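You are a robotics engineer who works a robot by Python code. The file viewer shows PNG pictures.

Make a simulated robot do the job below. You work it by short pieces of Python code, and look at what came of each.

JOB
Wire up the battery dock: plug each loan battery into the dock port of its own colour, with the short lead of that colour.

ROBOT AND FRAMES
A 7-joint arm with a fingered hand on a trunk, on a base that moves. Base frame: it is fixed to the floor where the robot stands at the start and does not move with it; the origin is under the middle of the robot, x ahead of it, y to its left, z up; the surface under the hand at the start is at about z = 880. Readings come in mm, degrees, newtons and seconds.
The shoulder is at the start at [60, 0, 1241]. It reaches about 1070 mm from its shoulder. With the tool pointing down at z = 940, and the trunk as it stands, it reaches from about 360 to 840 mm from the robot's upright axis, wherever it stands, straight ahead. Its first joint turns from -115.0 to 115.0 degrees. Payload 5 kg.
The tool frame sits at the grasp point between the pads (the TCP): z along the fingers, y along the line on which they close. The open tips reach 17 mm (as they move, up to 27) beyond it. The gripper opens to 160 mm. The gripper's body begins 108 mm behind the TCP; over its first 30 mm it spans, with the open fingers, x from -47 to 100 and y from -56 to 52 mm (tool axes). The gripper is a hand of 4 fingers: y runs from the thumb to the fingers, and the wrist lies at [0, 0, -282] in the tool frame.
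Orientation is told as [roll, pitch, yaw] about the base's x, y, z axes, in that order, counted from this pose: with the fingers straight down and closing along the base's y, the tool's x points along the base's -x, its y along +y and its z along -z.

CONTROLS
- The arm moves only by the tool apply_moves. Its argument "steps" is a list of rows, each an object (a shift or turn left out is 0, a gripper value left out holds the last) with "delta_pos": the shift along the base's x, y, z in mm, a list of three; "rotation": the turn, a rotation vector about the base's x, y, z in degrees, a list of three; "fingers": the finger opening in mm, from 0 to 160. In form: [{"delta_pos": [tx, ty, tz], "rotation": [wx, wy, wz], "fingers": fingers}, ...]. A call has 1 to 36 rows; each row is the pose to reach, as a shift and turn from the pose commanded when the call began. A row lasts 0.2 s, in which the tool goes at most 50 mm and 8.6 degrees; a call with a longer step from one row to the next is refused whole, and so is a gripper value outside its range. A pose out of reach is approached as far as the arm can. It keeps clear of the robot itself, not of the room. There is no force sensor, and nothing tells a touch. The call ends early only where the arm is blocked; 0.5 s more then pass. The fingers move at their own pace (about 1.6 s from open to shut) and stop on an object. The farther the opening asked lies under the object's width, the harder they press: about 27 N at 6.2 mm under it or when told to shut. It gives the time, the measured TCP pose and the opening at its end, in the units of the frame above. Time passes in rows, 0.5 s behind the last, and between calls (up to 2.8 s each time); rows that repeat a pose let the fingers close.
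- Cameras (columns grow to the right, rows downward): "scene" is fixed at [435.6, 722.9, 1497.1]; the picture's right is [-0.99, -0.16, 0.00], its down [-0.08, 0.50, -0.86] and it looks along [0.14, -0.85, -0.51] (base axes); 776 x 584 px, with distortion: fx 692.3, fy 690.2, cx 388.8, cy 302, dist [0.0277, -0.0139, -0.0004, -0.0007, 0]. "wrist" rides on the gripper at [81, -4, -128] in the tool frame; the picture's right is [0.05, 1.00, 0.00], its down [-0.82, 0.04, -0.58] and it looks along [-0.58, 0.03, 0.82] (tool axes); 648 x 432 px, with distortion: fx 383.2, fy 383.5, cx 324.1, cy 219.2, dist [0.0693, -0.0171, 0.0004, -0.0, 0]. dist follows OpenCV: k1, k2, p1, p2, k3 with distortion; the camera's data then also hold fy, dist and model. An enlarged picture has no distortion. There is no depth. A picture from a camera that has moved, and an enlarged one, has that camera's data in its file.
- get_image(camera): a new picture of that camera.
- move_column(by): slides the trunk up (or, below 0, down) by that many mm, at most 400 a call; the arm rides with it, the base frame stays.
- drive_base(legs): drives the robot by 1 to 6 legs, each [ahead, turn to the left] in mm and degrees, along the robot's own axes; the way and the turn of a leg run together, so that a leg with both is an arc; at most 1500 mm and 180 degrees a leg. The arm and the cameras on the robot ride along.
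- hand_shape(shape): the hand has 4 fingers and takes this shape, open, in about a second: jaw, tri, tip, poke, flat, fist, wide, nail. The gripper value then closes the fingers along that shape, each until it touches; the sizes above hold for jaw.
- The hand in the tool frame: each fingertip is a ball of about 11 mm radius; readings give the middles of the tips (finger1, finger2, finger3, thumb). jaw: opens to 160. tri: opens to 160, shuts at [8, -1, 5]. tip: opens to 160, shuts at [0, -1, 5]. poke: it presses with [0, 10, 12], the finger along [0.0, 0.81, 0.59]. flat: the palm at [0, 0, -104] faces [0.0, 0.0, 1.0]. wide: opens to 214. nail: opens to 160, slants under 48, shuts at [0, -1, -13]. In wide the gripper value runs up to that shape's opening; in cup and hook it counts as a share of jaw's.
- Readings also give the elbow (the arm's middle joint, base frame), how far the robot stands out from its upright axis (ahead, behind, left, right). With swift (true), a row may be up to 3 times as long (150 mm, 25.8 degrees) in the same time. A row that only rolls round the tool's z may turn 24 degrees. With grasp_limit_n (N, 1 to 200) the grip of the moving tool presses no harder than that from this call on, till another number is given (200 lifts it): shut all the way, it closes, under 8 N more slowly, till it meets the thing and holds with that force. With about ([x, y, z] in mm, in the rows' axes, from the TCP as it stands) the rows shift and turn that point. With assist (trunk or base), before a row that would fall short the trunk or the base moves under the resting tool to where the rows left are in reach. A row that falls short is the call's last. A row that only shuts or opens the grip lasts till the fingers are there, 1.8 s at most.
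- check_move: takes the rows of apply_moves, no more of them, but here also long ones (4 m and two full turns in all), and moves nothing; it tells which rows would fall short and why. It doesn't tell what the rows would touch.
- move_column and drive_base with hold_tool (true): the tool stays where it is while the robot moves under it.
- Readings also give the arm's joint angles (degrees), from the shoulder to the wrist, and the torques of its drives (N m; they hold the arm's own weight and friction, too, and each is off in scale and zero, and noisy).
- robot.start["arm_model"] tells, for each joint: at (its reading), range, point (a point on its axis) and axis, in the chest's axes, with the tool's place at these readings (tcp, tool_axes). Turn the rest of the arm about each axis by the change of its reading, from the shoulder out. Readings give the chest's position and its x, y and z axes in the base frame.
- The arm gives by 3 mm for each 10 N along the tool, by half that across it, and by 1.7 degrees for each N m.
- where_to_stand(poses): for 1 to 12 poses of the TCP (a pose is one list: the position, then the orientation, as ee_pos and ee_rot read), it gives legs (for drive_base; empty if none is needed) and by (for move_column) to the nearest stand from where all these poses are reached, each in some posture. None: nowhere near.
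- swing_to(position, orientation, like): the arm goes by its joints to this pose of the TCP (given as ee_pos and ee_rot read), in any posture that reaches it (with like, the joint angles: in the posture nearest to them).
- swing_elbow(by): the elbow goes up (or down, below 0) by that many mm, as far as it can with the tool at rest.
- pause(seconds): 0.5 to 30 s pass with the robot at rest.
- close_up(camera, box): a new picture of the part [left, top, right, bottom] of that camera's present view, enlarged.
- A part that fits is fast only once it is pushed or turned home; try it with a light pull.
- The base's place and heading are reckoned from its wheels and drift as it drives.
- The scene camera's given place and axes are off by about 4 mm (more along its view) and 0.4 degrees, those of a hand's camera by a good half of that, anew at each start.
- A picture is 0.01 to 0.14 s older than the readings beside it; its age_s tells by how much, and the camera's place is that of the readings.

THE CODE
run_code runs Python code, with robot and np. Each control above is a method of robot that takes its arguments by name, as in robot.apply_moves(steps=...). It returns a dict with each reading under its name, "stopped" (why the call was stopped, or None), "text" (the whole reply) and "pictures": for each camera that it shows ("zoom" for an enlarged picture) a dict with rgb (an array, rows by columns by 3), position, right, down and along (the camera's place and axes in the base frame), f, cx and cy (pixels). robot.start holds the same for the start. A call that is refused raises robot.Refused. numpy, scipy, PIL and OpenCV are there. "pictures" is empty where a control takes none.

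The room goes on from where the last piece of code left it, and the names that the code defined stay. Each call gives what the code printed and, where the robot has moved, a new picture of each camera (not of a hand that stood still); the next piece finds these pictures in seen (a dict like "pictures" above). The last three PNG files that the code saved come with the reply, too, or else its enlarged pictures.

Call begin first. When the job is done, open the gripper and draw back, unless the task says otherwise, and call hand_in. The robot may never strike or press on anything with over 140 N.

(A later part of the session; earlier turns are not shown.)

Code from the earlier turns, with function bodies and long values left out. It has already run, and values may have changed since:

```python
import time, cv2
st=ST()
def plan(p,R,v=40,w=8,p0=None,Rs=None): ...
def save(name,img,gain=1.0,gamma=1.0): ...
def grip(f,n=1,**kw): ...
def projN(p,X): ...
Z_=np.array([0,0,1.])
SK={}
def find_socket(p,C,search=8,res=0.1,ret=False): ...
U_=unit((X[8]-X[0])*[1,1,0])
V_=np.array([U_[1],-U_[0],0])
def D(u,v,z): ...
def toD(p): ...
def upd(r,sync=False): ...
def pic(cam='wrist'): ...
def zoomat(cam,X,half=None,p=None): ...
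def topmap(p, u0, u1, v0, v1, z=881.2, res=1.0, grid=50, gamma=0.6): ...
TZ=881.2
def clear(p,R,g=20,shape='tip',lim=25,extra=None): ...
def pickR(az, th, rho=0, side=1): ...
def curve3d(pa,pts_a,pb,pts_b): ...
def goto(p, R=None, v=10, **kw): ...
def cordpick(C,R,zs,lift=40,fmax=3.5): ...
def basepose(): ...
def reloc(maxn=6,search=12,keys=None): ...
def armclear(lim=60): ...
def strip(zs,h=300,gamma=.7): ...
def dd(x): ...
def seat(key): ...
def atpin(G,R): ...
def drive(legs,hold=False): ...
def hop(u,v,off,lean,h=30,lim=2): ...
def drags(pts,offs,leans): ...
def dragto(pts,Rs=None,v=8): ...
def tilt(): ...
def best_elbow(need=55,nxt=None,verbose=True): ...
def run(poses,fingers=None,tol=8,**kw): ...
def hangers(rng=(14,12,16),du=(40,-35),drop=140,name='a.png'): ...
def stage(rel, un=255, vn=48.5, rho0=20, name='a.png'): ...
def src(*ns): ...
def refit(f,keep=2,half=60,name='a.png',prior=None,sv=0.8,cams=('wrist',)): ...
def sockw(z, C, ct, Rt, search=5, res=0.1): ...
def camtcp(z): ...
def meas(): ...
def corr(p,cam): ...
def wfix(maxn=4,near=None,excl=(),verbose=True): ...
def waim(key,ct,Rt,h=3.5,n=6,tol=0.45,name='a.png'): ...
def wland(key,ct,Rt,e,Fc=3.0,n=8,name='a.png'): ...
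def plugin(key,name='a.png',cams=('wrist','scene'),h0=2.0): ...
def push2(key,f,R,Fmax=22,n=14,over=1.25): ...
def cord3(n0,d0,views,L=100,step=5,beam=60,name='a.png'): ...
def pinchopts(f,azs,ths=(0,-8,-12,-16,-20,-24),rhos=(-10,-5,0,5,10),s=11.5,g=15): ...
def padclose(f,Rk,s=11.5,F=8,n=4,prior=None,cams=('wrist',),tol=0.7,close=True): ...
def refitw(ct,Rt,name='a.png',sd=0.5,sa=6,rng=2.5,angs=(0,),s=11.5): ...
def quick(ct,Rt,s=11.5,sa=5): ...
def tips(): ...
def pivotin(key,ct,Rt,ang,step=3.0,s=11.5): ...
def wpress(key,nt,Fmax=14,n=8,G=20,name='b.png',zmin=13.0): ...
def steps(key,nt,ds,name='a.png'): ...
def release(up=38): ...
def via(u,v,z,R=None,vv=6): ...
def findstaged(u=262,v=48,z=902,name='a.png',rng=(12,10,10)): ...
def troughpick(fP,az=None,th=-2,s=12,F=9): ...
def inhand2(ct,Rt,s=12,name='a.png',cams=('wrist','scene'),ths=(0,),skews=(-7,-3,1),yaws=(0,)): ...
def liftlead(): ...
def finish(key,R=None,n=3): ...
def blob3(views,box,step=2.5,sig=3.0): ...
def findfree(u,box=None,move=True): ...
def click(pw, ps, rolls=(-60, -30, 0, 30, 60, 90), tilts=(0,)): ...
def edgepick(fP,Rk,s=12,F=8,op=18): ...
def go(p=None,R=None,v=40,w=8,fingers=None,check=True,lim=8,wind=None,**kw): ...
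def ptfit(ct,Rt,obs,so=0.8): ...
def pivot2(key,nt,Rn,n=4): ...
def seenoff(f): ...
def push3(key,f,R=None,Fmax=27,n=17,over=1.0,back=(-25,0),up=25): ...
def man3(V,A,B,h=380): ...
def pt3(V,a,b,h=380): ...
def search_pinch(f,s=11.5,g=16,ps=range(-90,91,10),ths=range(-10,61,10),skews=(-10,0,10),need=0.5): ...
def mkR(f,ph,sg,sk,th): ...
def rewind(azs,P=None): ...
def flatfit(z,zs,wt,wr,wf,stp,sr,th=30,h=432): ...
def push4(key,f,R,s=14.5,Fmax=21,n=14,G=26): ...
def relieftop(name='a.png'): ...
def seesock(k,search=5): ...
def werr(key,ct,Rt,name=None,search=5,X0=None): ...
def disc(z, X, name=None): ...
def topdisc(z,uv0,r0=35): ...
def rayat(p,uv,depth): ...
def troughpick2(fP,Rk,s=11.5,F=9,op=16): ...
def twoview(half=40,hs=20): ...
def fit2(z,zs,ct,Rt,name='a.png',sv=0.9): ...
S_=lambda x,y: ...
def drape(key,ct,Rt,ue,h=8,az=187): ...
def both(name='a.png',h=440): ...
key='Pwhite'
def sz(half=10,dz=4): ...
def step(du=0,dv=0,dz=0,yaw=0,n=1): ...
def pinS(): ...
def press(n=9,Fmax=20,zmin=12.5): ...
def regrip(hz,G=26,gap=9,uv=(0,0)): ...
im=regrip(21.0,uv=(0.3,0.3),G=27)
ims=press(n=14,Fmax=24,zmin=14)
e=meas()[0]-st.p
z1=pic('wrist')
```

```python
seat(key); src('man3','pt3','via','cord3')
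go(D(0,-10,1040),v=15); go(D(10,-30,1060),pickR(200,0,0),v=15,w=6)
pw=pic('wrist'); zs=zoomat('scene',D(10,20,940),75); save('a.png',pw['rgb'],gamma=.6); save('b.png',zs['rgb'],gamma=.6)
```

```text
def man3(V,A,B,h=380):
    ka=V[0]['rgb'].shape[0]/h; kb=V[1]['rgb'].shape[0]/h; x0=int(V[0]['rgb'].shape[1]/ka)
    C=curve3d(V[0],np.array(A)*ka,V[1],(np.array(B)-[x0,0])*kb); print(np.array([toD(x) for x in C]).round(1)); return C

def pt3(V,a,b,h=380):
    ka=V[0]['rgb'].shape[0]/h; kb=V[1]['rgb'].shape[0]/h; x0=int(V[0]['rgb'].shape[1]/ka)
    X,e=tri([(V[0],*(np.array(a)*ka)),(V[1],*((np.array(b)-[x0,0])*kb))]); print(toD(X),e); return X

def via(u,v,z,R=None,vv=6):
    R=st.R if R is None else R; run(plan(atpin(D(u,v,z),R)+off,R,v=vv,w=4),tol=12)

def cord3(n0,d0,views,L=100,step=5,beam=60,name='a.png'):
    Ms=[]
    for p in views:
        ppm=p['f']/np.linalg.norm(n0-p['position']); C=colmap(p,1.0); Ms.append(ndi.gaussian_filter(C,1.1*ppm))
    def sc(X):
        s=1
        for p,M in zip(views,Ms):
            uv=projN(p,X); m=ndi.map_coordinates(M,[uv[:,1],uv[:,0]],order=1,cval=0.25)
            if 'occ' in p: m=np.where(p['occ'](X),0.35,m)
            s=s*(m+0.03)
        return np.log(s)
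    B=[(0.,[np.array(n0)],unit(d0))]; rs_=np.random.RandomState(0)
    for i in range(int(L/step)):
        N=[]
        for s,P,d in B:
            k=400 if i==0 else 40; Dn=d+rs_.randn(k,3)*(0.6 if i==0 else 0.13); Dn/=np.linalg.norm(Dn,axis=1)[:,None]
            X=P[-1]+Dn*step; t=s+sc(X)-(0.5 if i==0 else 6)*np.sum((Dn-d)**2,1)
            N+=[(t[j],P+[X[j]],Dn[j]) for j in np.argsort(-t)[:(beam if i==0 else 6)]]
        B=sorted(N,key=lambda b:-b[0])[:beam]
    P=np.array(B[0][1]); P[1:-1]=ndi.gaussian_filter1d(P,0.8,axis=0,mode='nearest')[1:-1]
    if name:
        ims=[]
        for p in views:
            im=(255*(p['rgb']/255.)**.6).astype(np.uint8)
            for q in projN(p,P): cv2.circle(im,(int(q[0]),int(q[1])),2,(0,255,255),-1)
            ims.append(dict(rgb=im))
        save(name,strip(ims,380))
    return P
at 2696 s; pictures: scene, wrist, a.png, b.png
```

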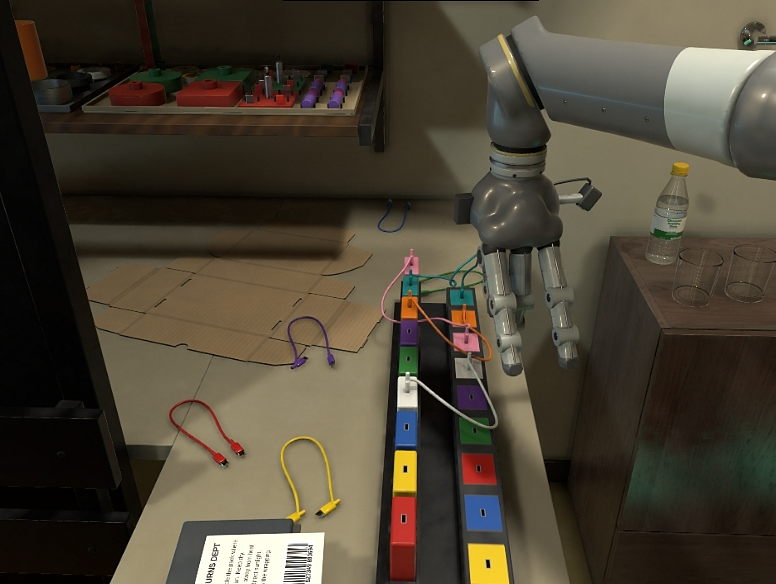

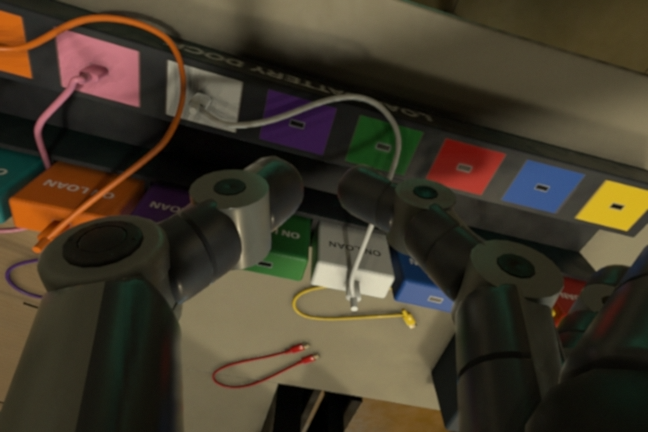

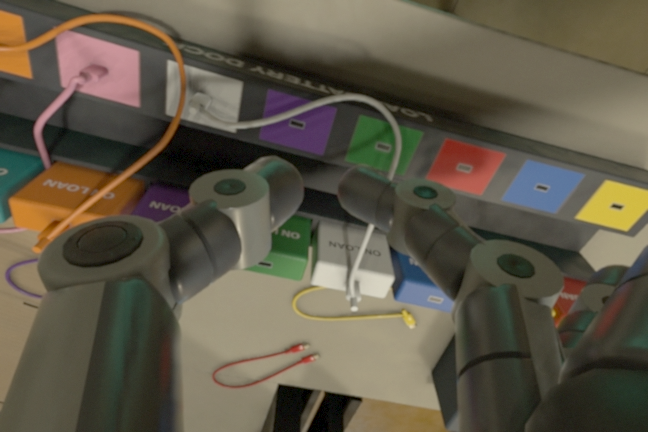

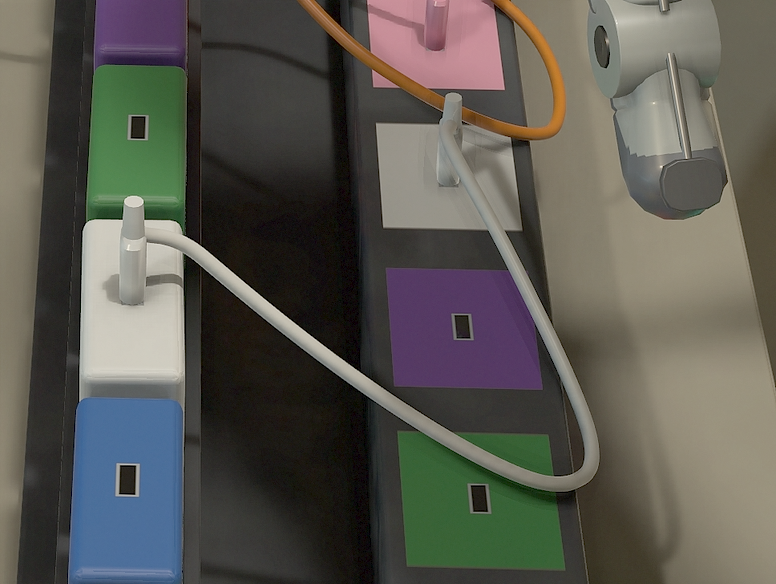

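```python
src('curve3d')
A=[(210,112),(232,127),(262,123),(290,113),(320,102),(345,97),(365,98),(385,110),(397,130),(398,150),(391,175),(380,205),(369,230),(359,255),(353,280)]
B=[(448,125),(460,165),(490,220),(520,275),(550,340),(578,400),(591,450),(585,477),(560,485),(520,478),(470,452),(400,410),(330,360),(260,305),(200,256),(170,238),(148,234)]
C=curve3d(pw,np.array(A,float),zs,np.array(B,float)); print(np.array([toD(x) for x in C]).round(1))
```

```text
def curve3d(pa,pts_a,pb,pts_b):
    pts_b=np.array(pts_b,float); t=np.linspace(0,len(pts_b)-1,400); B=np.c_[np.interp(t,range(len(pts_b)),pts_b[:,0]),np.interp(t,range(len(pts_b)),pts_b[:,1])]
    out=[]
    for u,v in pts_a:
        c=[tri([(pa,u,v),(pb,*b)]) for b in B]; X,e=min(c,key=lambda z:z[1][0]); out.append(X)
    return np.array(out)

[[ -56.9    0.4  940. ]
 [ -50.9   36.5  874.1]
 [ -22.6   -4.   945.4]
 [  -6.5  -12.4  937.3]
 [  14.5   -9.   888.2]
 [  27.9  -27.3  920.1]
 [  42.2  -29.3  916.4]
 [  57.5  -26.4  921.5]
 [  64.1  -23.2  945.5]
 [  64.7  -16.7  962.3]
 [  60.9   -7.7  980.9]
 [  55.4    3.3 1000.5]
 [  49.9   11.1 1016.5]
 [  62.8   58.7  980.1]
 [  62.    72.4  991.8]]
at 2696 s; pictures: none, as the robot has not moved
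```

```python
for P_ in ((-15,-8,941),(-20,30,941),(-15,42,941),(0,44,935)):
    for a in ((277,0,-25),(277,0,-35),(250,0,-25),(240,-10,-20)):
        Rk=pickR(*a); print(P_,a,clear(atpin(D(*P_),Rk),Rk,6,'tip',8)[:3])
```

```text
(-15, -8, 941) (277, 0, -25) [(2.7, 'finger', 'dock')]
(-15, -8, 941) (277, 0, -35) [(0.7, 'finger', 'dock')]
(-15, -8, 941) (250, 0, -25) [(2.7, 'finger', 'dock')]
(-15, -8, 941) (240, -10, -20) [(3.8, 'finger', 'dock')]
(-20, 30, 941) (277, 0, -25) [(2.7, 'finger', 'dock')]
(-20, 30, 941) (277, 0, -35) [(-6.8, 'outer', 'table'), (0.7, 'finger', 'dock')]
(-20, 30, 941) (250, 0, -25) [(2.7, 'finger', 'dock')]
(-20, 30, 941) (240, -10, -20) [(3.8, 'finger', 'dock')]
(-15, 42, 941) (277, 0, -25) [(-0.3, 'thumb', 'bats'), (3.3, 'finger', 'dock')]
(-15, 42, 941) (277, 0, -35) [(-6.8, 'outer', 'table'), (1.3, 'finger', 'dock'), (5.6, 'thumb', 'bats')]
(-15, 42, 941) (250, 0, -25) [(1.4, 'thumb', 'bats'), (3.7, 'finger', 'dock')]
(-15, 42, 941) (240, -10, -20) [(2.4, 'thumb', 'bats'), (4.3, 'outer', 'dock'), (5.1, 'finger', 'dock')]
(0, 44, 935) (277, 0, -25) [(-4.1, 'thumb', 'bats'), (-1.8, 'finger', 'dock'), (3.3, 'thumb', 'rack')]
(0, 44, 935) (277, 0, -35) [(-12.8, 'outer', 'table'), (-4.4, 'finger', 'dock'), (3.6, 'thumb', 'bats')]
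(0, 44, 935) (250, 0, -25) [(-2.3, 'thumb', 'bats'), (-1.4, 'finger', 'dock'), (4.2, 'thumb', 'rack')]
(0, 44, 935) (240, -10, -20) [(-0.8, 'thumb', 'bats'), (0.3, 'finger', 'dock'), (1.0, 'outer', 'dock')]
at 2696 s; pictures: none, as the robot has not moved
```

```python
Rk=pickR(262,0,-26); G=D(-14,-8,941)
go(D(0,-30,1040),Rk,v=15,w=6,fingers=18); goto(atpin(G+Z_*30,Rk),Rk,v=12)
z=zoomat('wrist',G,110); zs=zoomat('scene',G+Z_*8,40)
def mark(p,Xs):
    im=(255*(p['rgb']/255.)**.6).astype(np.uint8)
    for q in projN(p,np.array(Xs)): cv2.circle(im,(int(q[0]),int(q[1])),4,(0,255,255),1)
    return dict(rgb=im)
save('a.png',strip([mark(z,[G]),mark(zs,[G])],460))
```

```text
at 2700 s; pictures: scene, wrist, a.png
```

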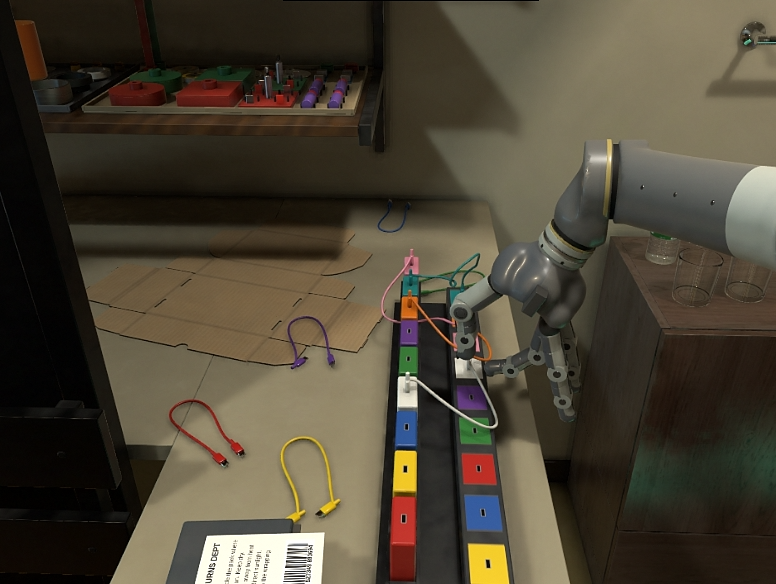

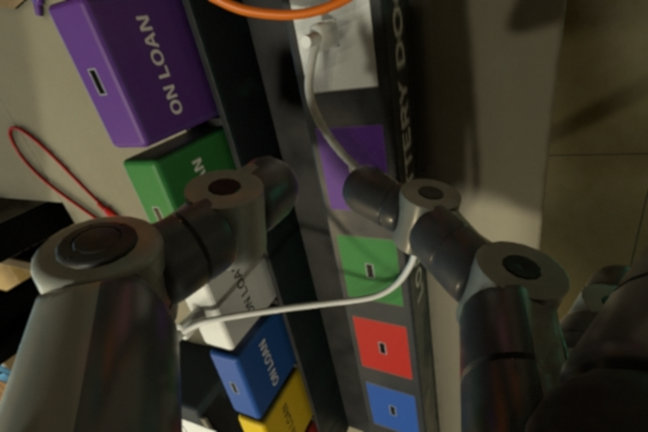

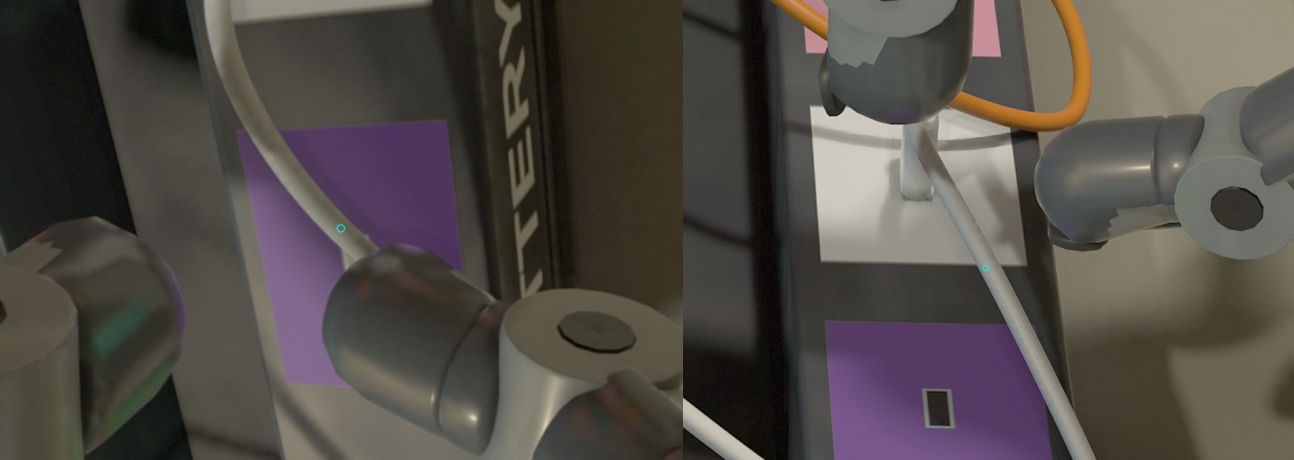

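```python
grip(10,1); G=D(-15,-7.5,943); print(clear(atpin(G,Rk),Rk,12,'tip',8))
goto(atpin(G+Z_*12,Rk),Rk,v=8,check=False); goto(atpin(G,Rk),Rk,v=5,check=False); r=grip(0,2,grasp_limit_n=4); print(r['finger_gap'])
off=st.p-meas()[0]; z1=zoomat('scene',D(10,20,940),75)
via(-15,5,950); via(-20,25,950); via(-25,38,947); z2=zoomat('scene',D(10,20,940),75); save('a.png',strip([z1,z2],480),gamma=.6)
```

```text
[(3.2, 'finger', 'dock')]
0.3
at 2707 s; pictures: scene, wrist, a.png
```

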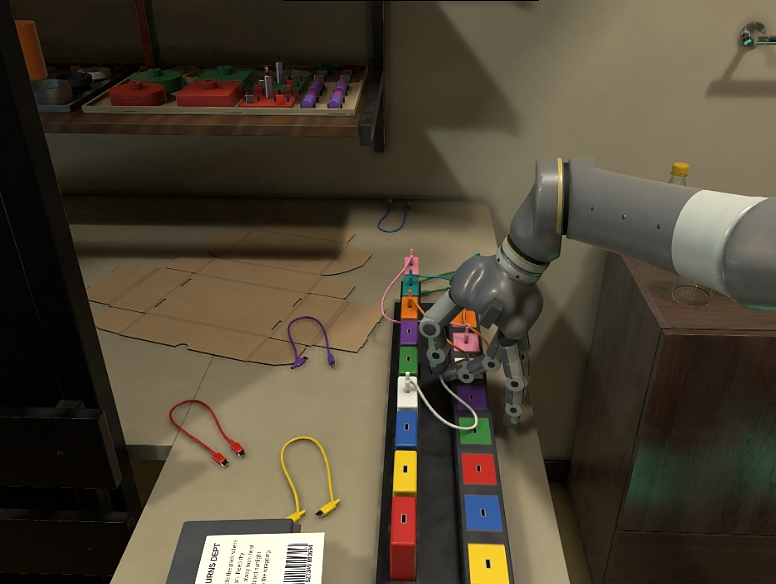

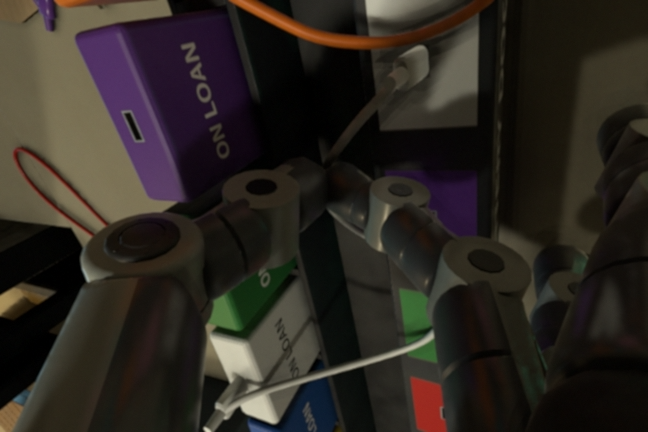

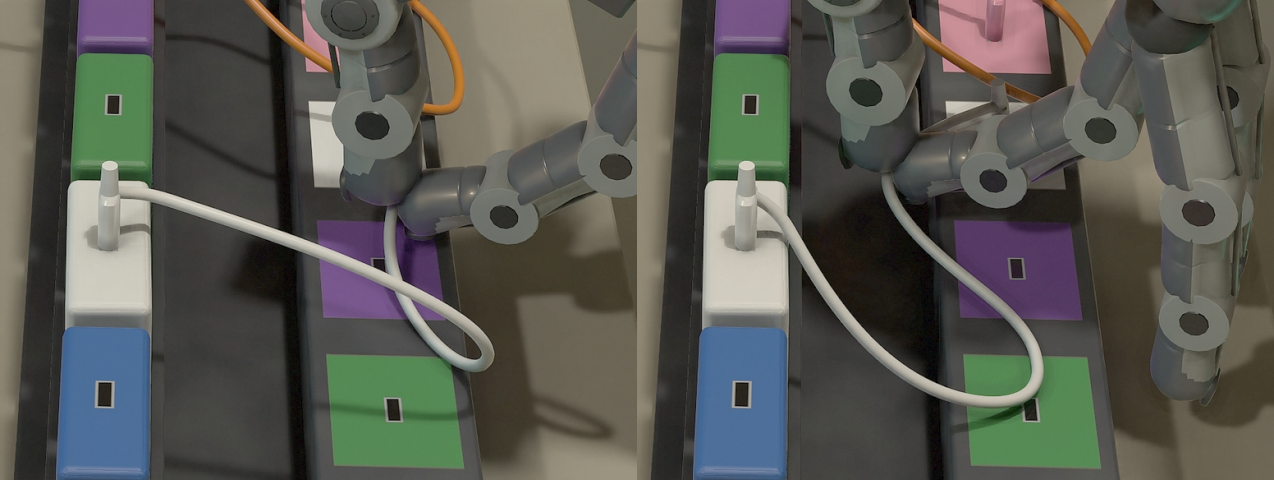

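```python
for a in ((245,10,-24),(232,15,-22),(225,20,-20),(232,25,-22)):
    Rk=pickR(*a); print(a,clear(atpin(D(-25,38,947),Rk),Rk,2,'tip',14)[:3])
via(-25,38,947,pickR(245,10,-24)); z1=zoomat('scene',D(10,20,940),75)
via(-25,37,947,pickR(232,18,-22)); z2=zoomat('scene',D(10,20,940),75); save('a.png',strip([z1,z2],480),gamma=.6)
```

```text
(245, 10, -24) [(-8.2, 'outer', 'dock'), (4.7, 'thumb', 'bats'), (10.0, 'finger', 'dock')]
(232, 15, -22) [(-24.6, 'outer', 'dock'), (2.7, 'thumb', 'bats'), (10.6, 'finger', 'dock')]
(225, 20, -20) [(-23.7, 'outer', 'dock'), (0.0, 'thumb', 'bats'), (11.1, 'finger', 'dock')]
(232, 25, -22) [(-26.8, 'outer', 'dock'), (-1.8, 'thumb', 'bats'), (10.4, 'outer', 'table')]
at 2710 s; pictures: scene, wrist, a.png
```

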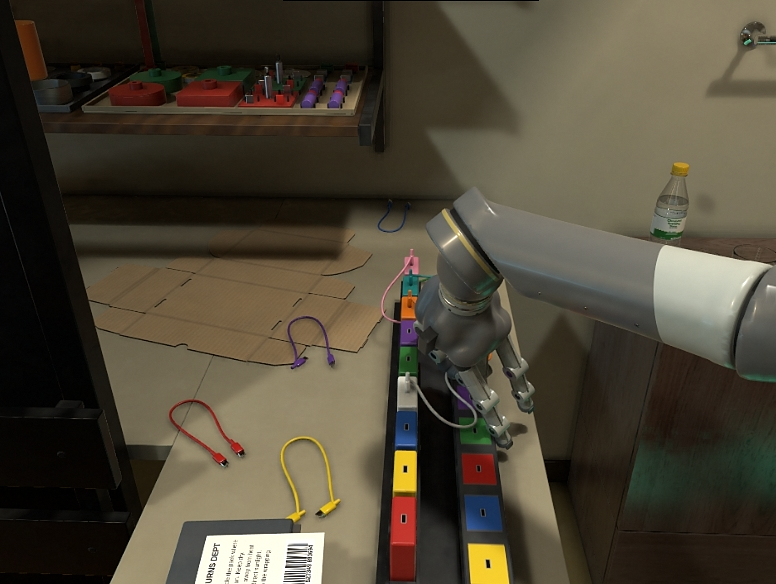

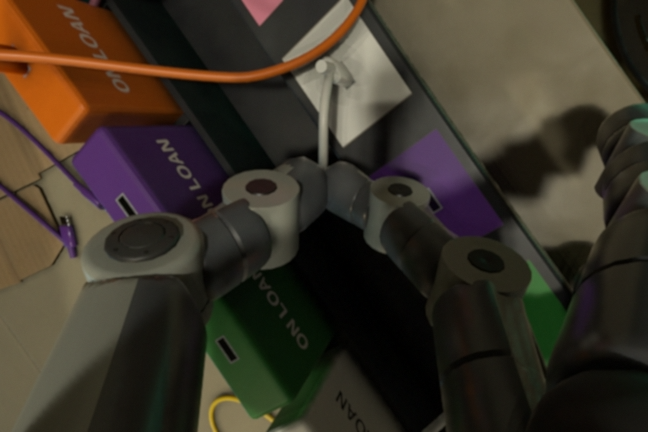

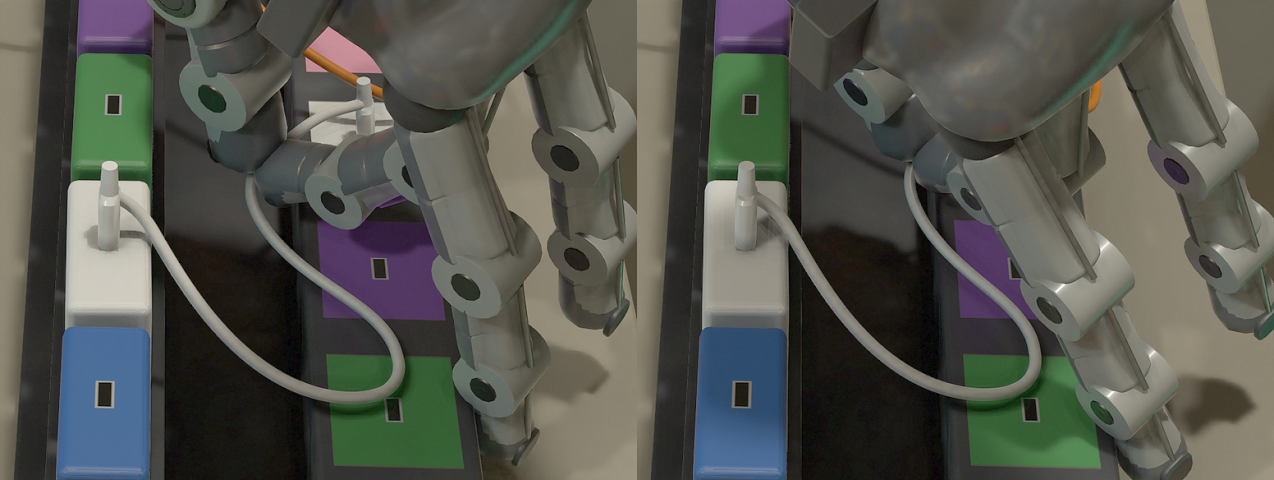

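```python
print(st.last['fingertips']); r1=st.last
via(-25,37,950,pickR(250,4,-22)); via(-25,38,950,pickR(265,0,-24)); print(st.last['fingertips'])
z2=zoomat('scene',D(10,20,940),75); save('a.png',z2['rgb'],gamma=.6)
for k_ in ('Pyellow','Pred','Pblue'):
    zs=zoomat('scene',SK[k_]); uv,s,Xs=find_socket(zs,SK[k_],6); print(k_,dd(Xs-SK[k_]).round(2),round(s,1))
```

```text
[[29.8, 105.9, -0.4], [-0.2, 9.9, 7.8], [-30.1, 119.0, -9.7], [0.0, -9.1, 5.0]]
[[30.1, 109.3, -4.0], [-0.2, 9.9, 7.8], [-30.3, 109.9, -4.0], [0.2, -7.7, 4.0]]
Pyellow [-0.05 -0.    0.  ] 6.4
Pred [-0.16 -0.01  0.  ] 7.1
Pblue [-0.1   0.02  0.  ] 6.6
at 2713 s; pictures: scene, wrist, a.png
```

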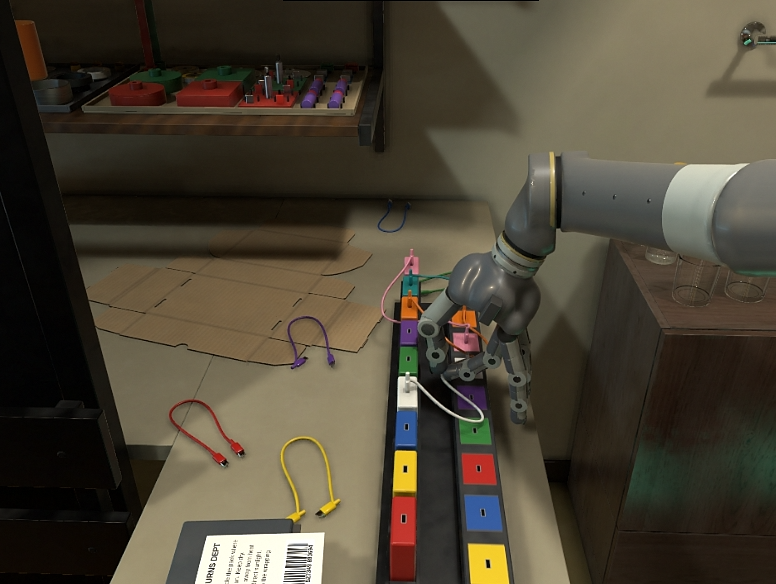

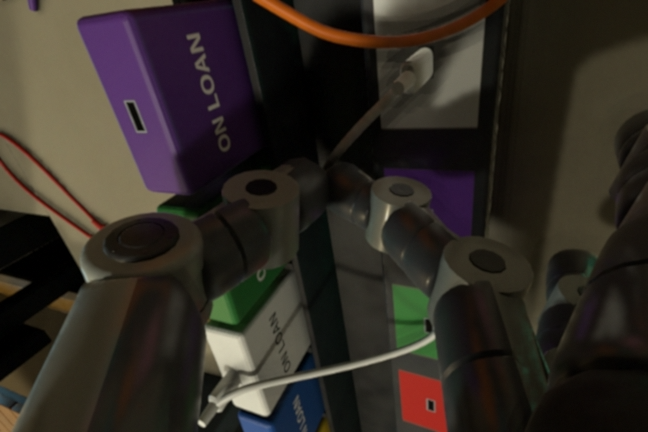

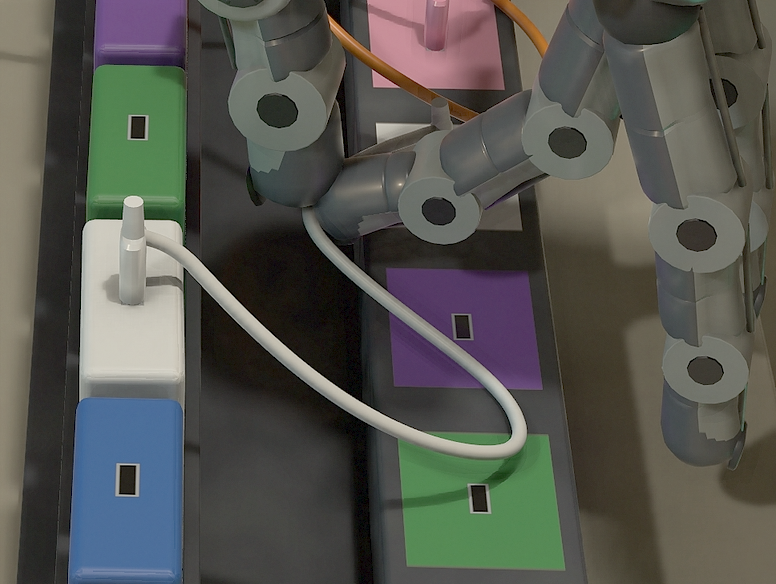

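```python
via(-32,35,946); grip(14,2); run(plan(st.p+Z_*25-V_*6,st.R,v=6)); run(plan(st.p+Z_*50,st.R,v=10))
go(D(10,-20,1050),pickR(250,0,0),v=15,w=6); f=plugin('Pwhite',name='b.png')
z2=zoomat('scene',D(10,20,940),75); save('a.png',z2['rgb'],gamma=.6)
```

```text
Pwhite showing -0.6 lean u,v [-3.6  3.4] rear [-1.44  1.16 15.83] score 0.52
at 2720 s; pictures: scene, wrist, b.png, a.png
```

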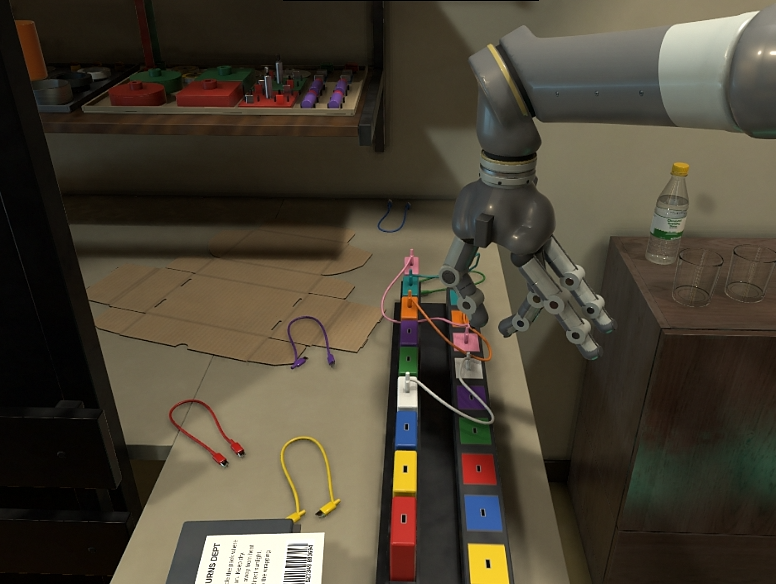

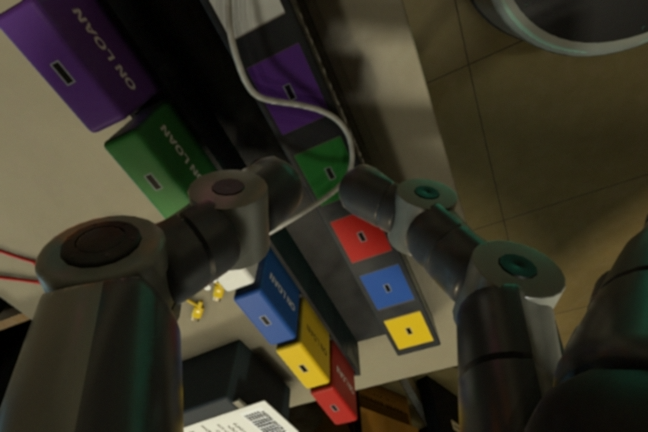

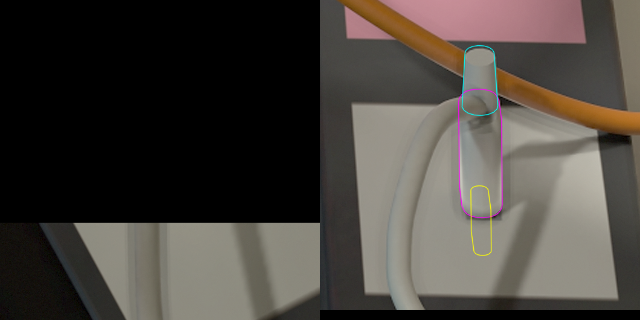

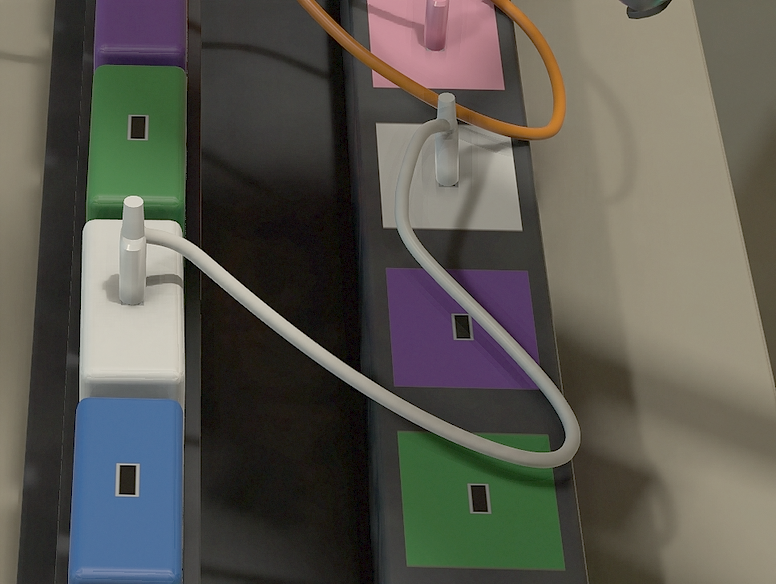

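```python
go(D(-35,-20,1030),pickR(277,0,0),v=15,w=6); pw=zoomat('wrist',D(-15,5,935),130); zs=zoomat('scene',D(-15,5,935),50)
save('a.png',strip([pw,zs],500),gamma=.6); print(pw['rgb'].shape)
```

```text
(436, 648, 3)
at 2721 s; pictures: scene, wrist, a.png
```

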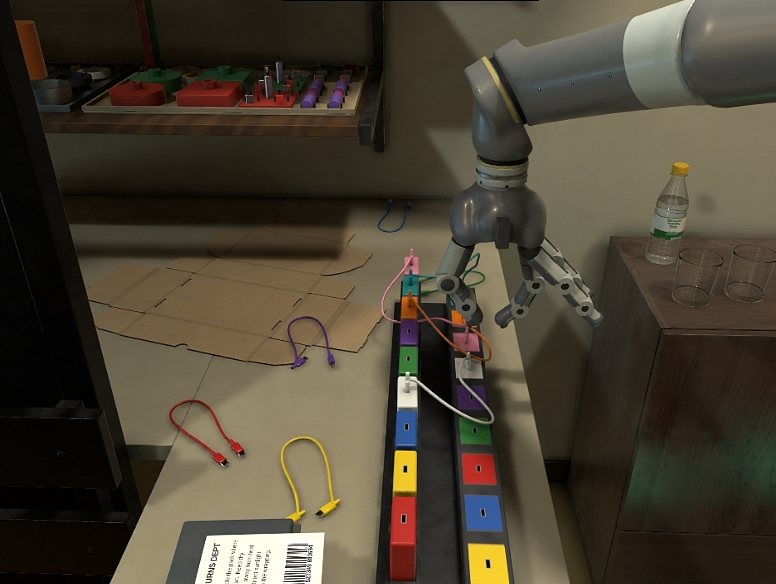

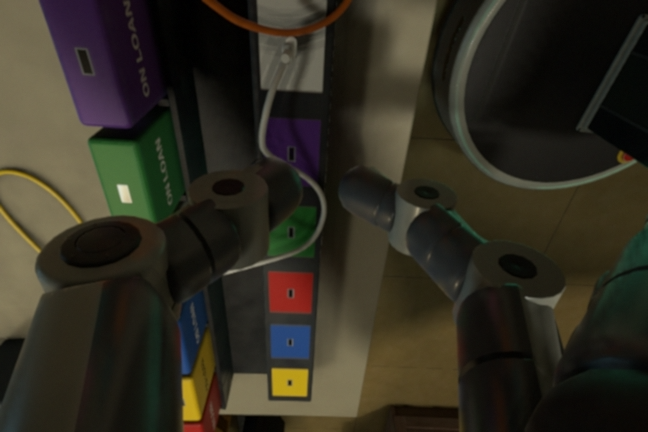

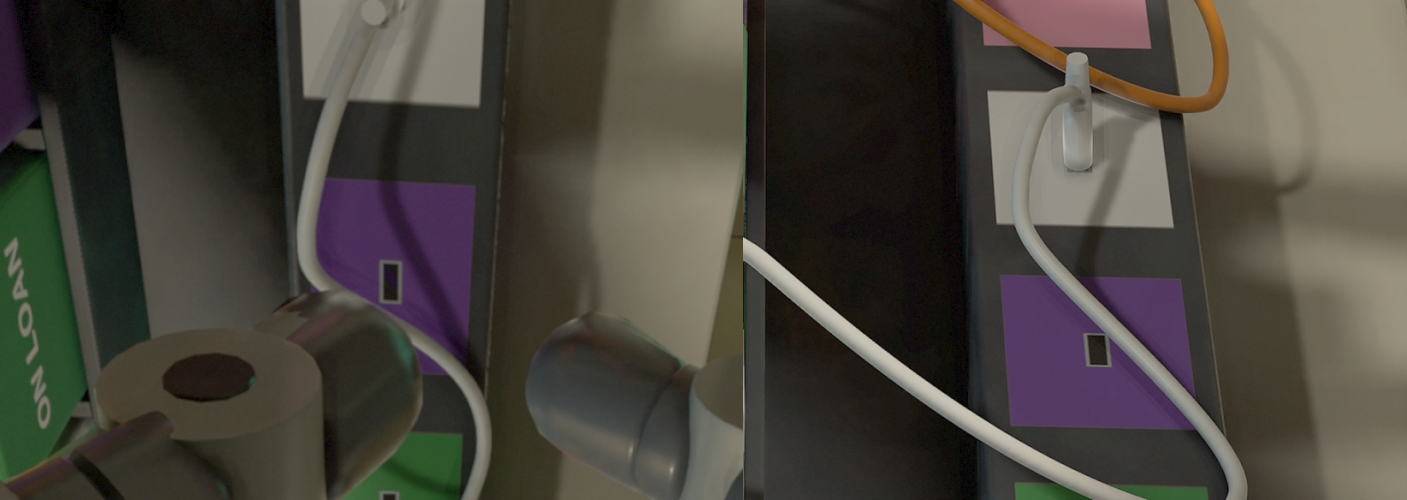

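```python
X=pt3([pw,zs],(305,235),(1020,205),h=500); X2=pt3([pw,zs],(325,135),(1027,135),h=500)
Rk=pickR(277,0,-16)
for P_ in (toD(X),(-20,0,945),(-25,-20,943),(-32,-33,940)): print(P_,clear(atpin(D(*P_),Rk),Rk,12,'tip',12)[:3])
```

```text
[-20.24  16.49 942.13] [0.86, 0.86]
[-42.01  12.83 943.79] [0.43, 0.43]
[-20.24  16.49 942.13] [(5.0, 'finger', 'dock')]
(-20, 0, 945) [(7.9, 'finger', 'dock')]
(-25, -20, 943) [(8.7, 'finger', 'dock')]
(-32, -33, 940) []
at 2721 s; pictures: none, as the robot has not moved
```

```python
grip(10,1); goto(atpin(X+Z_*35,Rk),Rk,v=12,w=5); goto(atpin(X+Z_*12,Rk),Rk,v=8,check=False); goto(atpin(X+Z_*1,Rk),Rk,v=5,check=False); r=grip(0,2,grasp_limit_n=4); print(r['finger_gap'])
off=st.p-meas()[0]; via(-22,0,944); via(-27,-20,943); via(-37,-36,940); z1=zoomat('scene',D(10,-10,940),85)
grip(14,2); run(plan(st.p+Z_*25,st.R,v=6)); run(plan(st.p+Z_*60,st.R,v=10)); z2=zoomat('scene',D(10,-10,940),85); save('a.png',strip([z1,z2],480),gamma=.6)
```

```text
0.1
at 2735 s; pictures: scene, wrist, a.png
```

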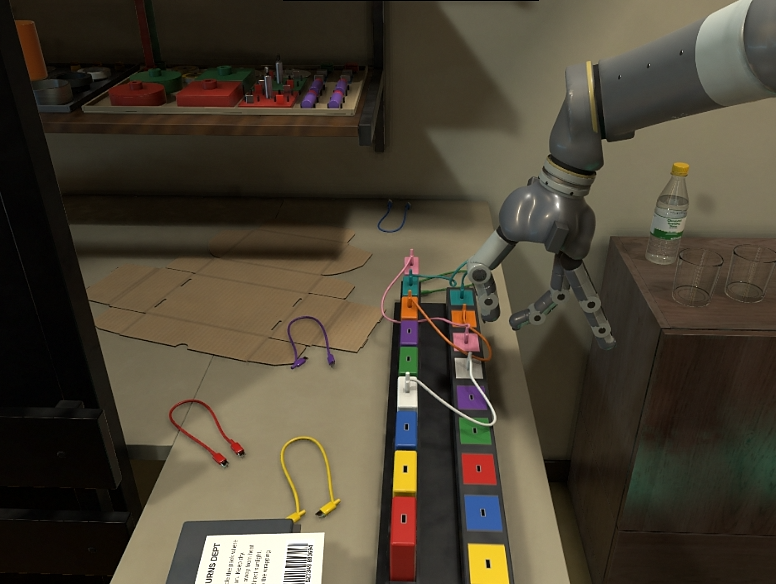

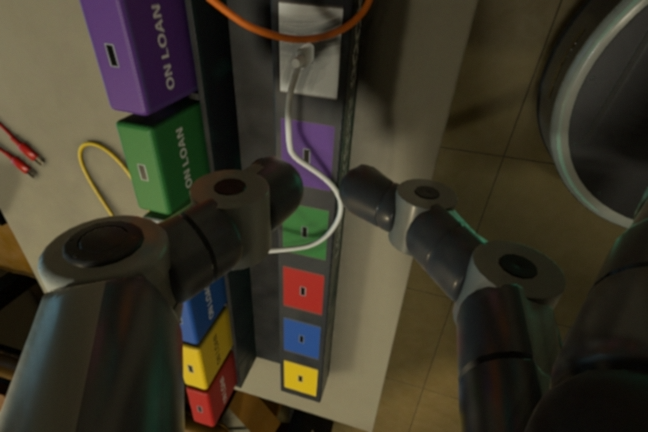

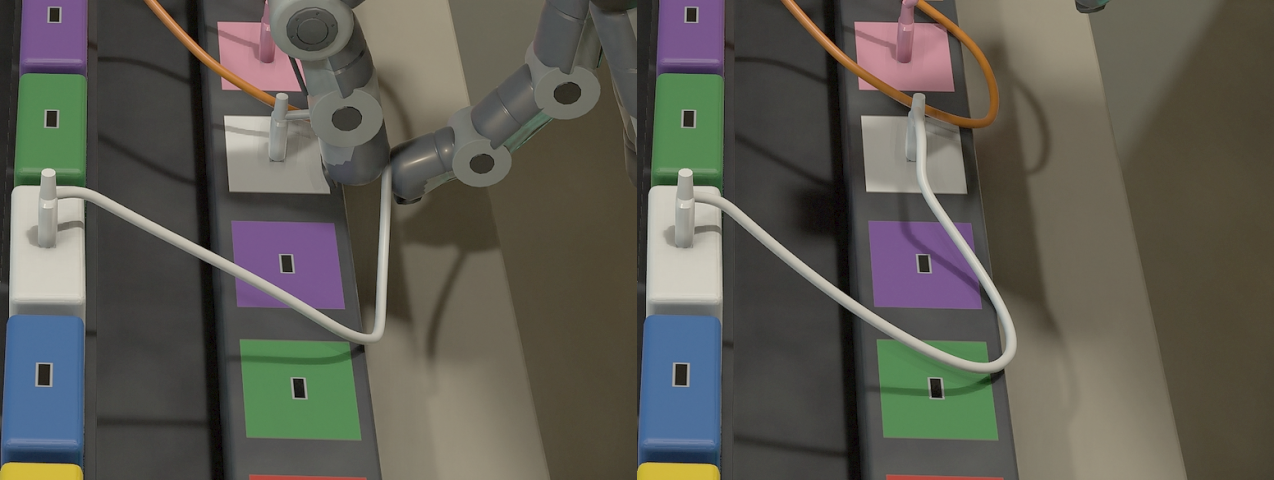

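```python
go(D(-60,0,1030),pickR(190,0,5),v=15,w=6); print(st.last['joint angles']); reloc(); key='Pwhite'; f=plugin(key,name='b.png')
push3(key,f,R=pickR(188,0,5),back=(0,0)); f=plugin(key)
```

```text
[-34.6, 82.5, -81.0, 94.4, 52.6, 103.0, 171.3]
reloc ['Pgreen', 'Pred', 'Bpurple', 'Bgreen'] [-0.04  0.39 -0.12 -0.04 -0.11  0.03] res 3.9 ok True
Pwhite showing 0.3 lean u,v [ 0.7 -1.4] rear [ 0.22 -0.61 16.76] score 0.45
  centre [ 0.1 -0.3  1.1] [-0.3  0.7  0.3] 0.53
   [(37.0, 0, 0, 0), (36.4, 0, -1, 0), (34.9, 1, 0, -1), (33.9, 4, 0, 0), (33.8, 3, -1, 0), (33.3, 8, 0, -1), (32.9, 10, -2, 0), (33.0, 12, -1, -1), (32.6, 13, -3, 0), (32.4, 15, -4, 1), (32.3, 18, -4, 1), (31.9, 22, -3, 0), (31.7, 22, -4, 1), (31.5, 27, -3, -1), (30.5, 31, -4, 1)]
Pwhite showing -0.1 lean u,v [0.5 0.2] rear [ 0.23 -0.04 16.41] score 0.50
at 2760 s; pictures: scene, wrist, b.png, a.png
```

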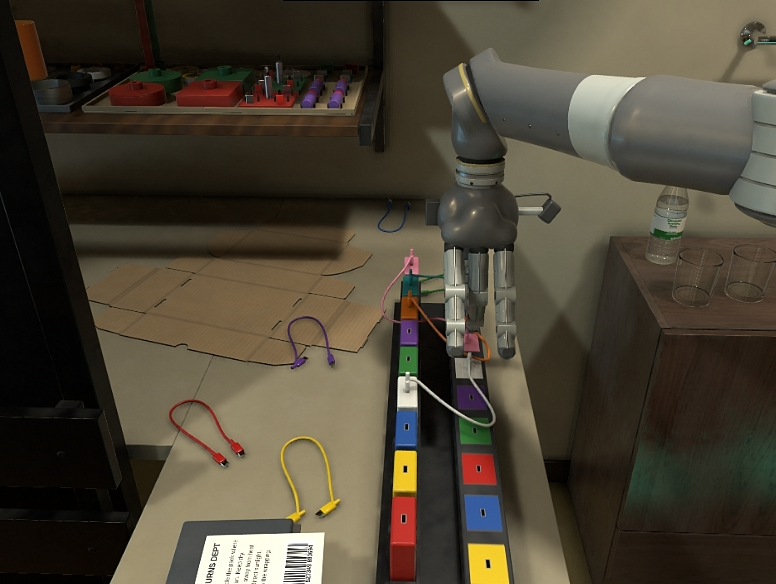

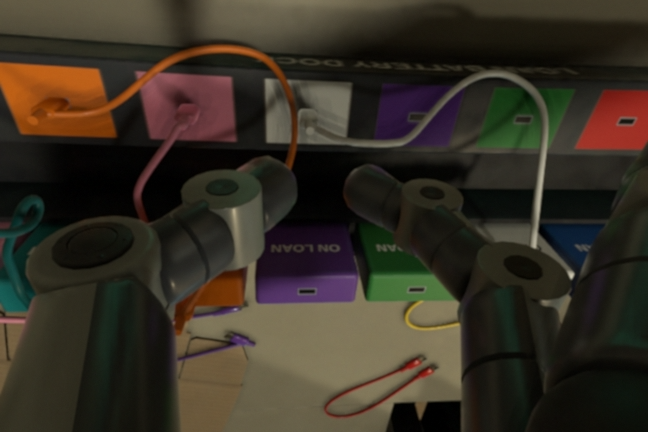

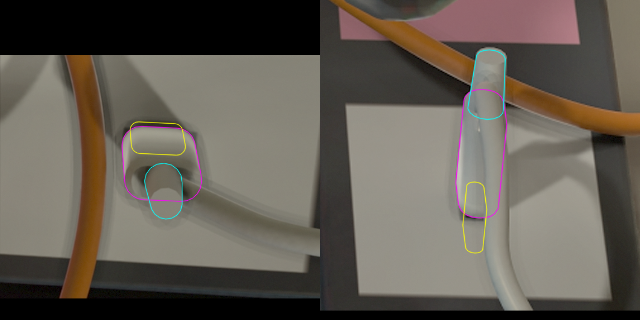

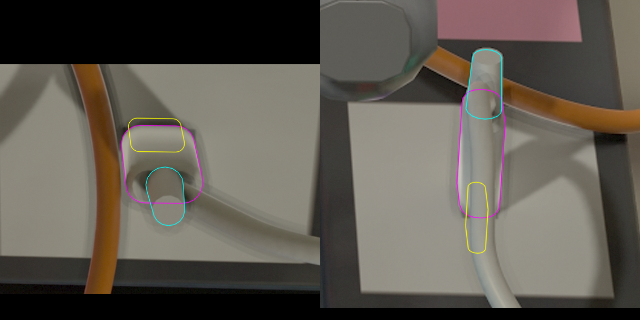

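```python
st.col='purple'
rewind([200,277,7,97,187],P=D(0,-60,1150)); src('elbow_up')
drive([[230,0]]); print(toD(meas()[0])); go(D(-40,80,1130),pickR(187,0,0),v=20); reloc(); print(basepose(),st.last['joint angles'])
upd(robot.hand_shape(shape='nail')); grip(30,2)
go(D(-160,250,1100),pickR(187,0,0),v=25); pw=pic('wrist'); save('a.png',topmap(pw,-320,-60,170,350,z=886,res=0.35,grid=20))
```

```text
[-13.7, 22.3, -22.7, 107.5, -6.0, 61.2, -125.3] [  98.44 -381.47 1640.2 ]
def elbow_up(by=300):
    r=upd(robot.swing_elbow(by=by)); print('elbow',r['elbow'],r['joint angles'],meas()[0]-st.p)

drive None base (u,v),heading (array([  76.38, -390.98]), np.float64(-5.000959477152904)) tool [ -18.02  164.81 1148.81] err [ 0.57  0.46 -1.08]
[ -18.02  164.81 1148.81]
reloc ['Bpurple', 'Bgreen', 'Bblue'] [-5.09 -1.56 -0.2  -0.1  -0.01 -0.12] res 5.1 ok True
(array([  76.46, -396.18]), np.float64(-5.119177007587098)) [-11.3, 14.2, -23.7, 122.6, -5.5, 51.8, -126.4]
at 2783 s; pictures: scene, wrist, a.png
```

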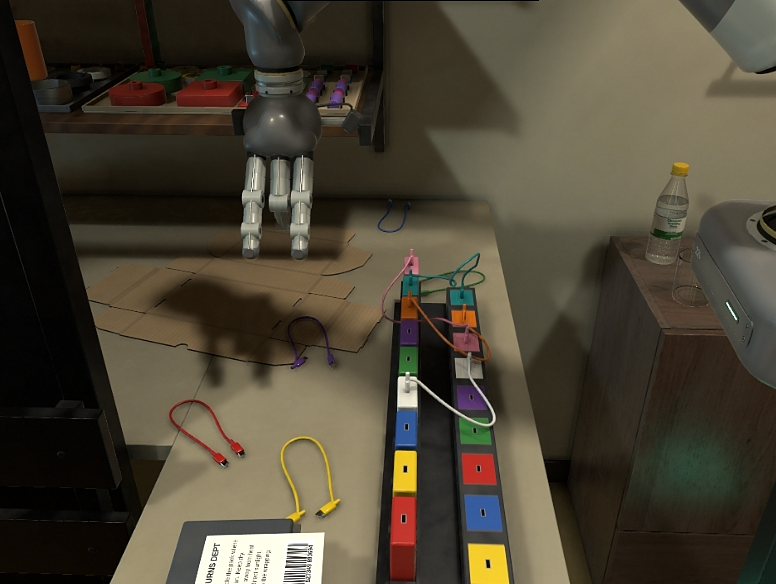

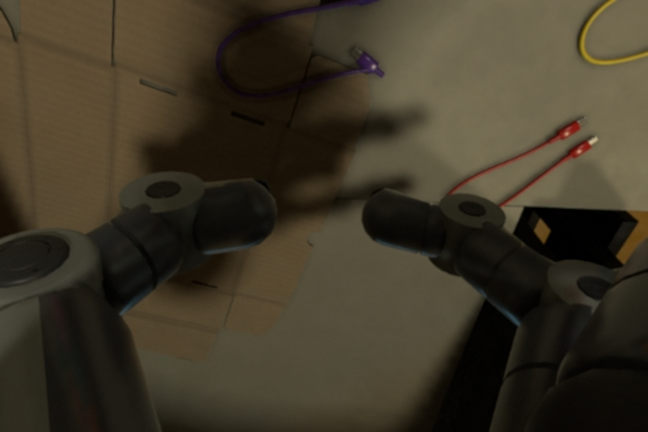

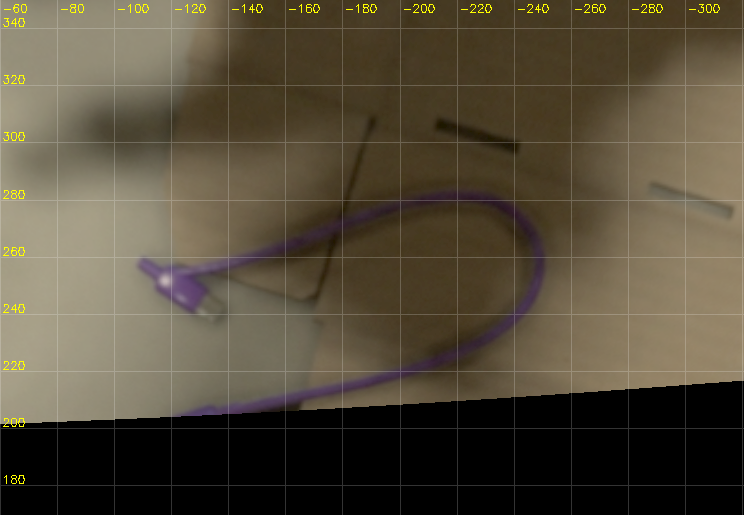

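```python
R=pickR(184,4,3); C=D(-248,263,886.3)
go(C-R[:,2]*120,R,v=25,fingers=22); goto(C-R[:,2]*60,R,v=15); goto(C-R[:,2]*30,R,v=10,check=False); grip(16,1); armclear()
pz=zoomat('wrist',C,90); save('a.png',topmap(pz,-280,-215,230,295,z=886.3,res=0.14,grid=10))
```

```text
clear [(36.7, 'thumb', 'table'), (38.6, 'finger', 'table'), (42.3, 'body', 'shelf'), (42.5, 'fore', 'shelf'), (43.6, 'outer', 'table')] elbow [ -68.38   13.1  1401.5 ]
at 2788 s; pictures: scene, wrist, a.png
```

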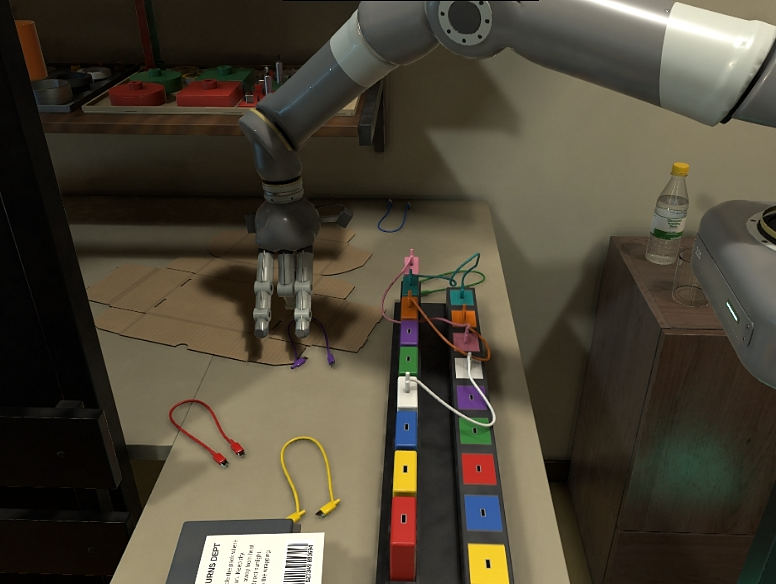

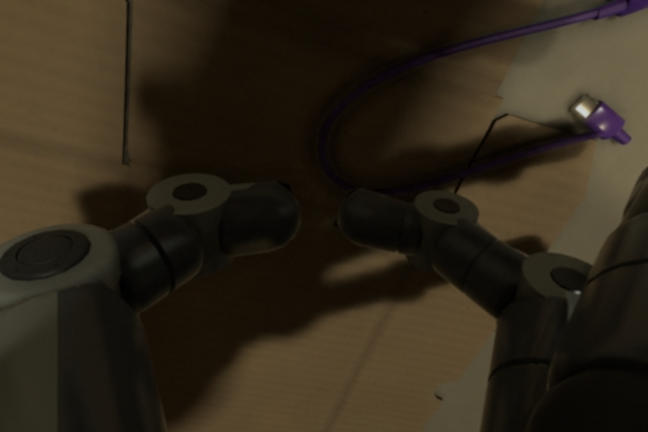

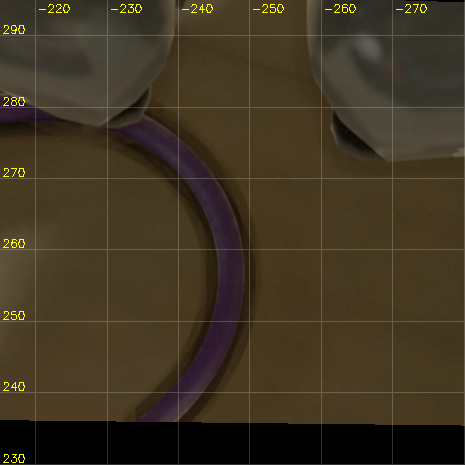

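```python
print(cordpick(D(-247.2,259,886),R,TZ+3.5,lift=40,fmax=4))
go(D(-220,255,975),v=10,check=False); go(D(-185,250,1030),v=10); go(D(-150,240,1100),pickR(170,0,6),v=12,w=4); go(D(-60,230,1200),pickR(140,0,12),v=16,w=4); upd(robot.pause(seconds=1))
```

```text
touch True [-1.2  -0.5  -1.77]
0.0 [[30.9, 120.4, -10.7], [-0.3, 6.9, -10.9], [-30.1, 118.1, -9.3], [0.3, -13.4, -14.1]]
cord above tips 1.0
1.0
at 2808 s; pictures: scene, wrist, h.png
```

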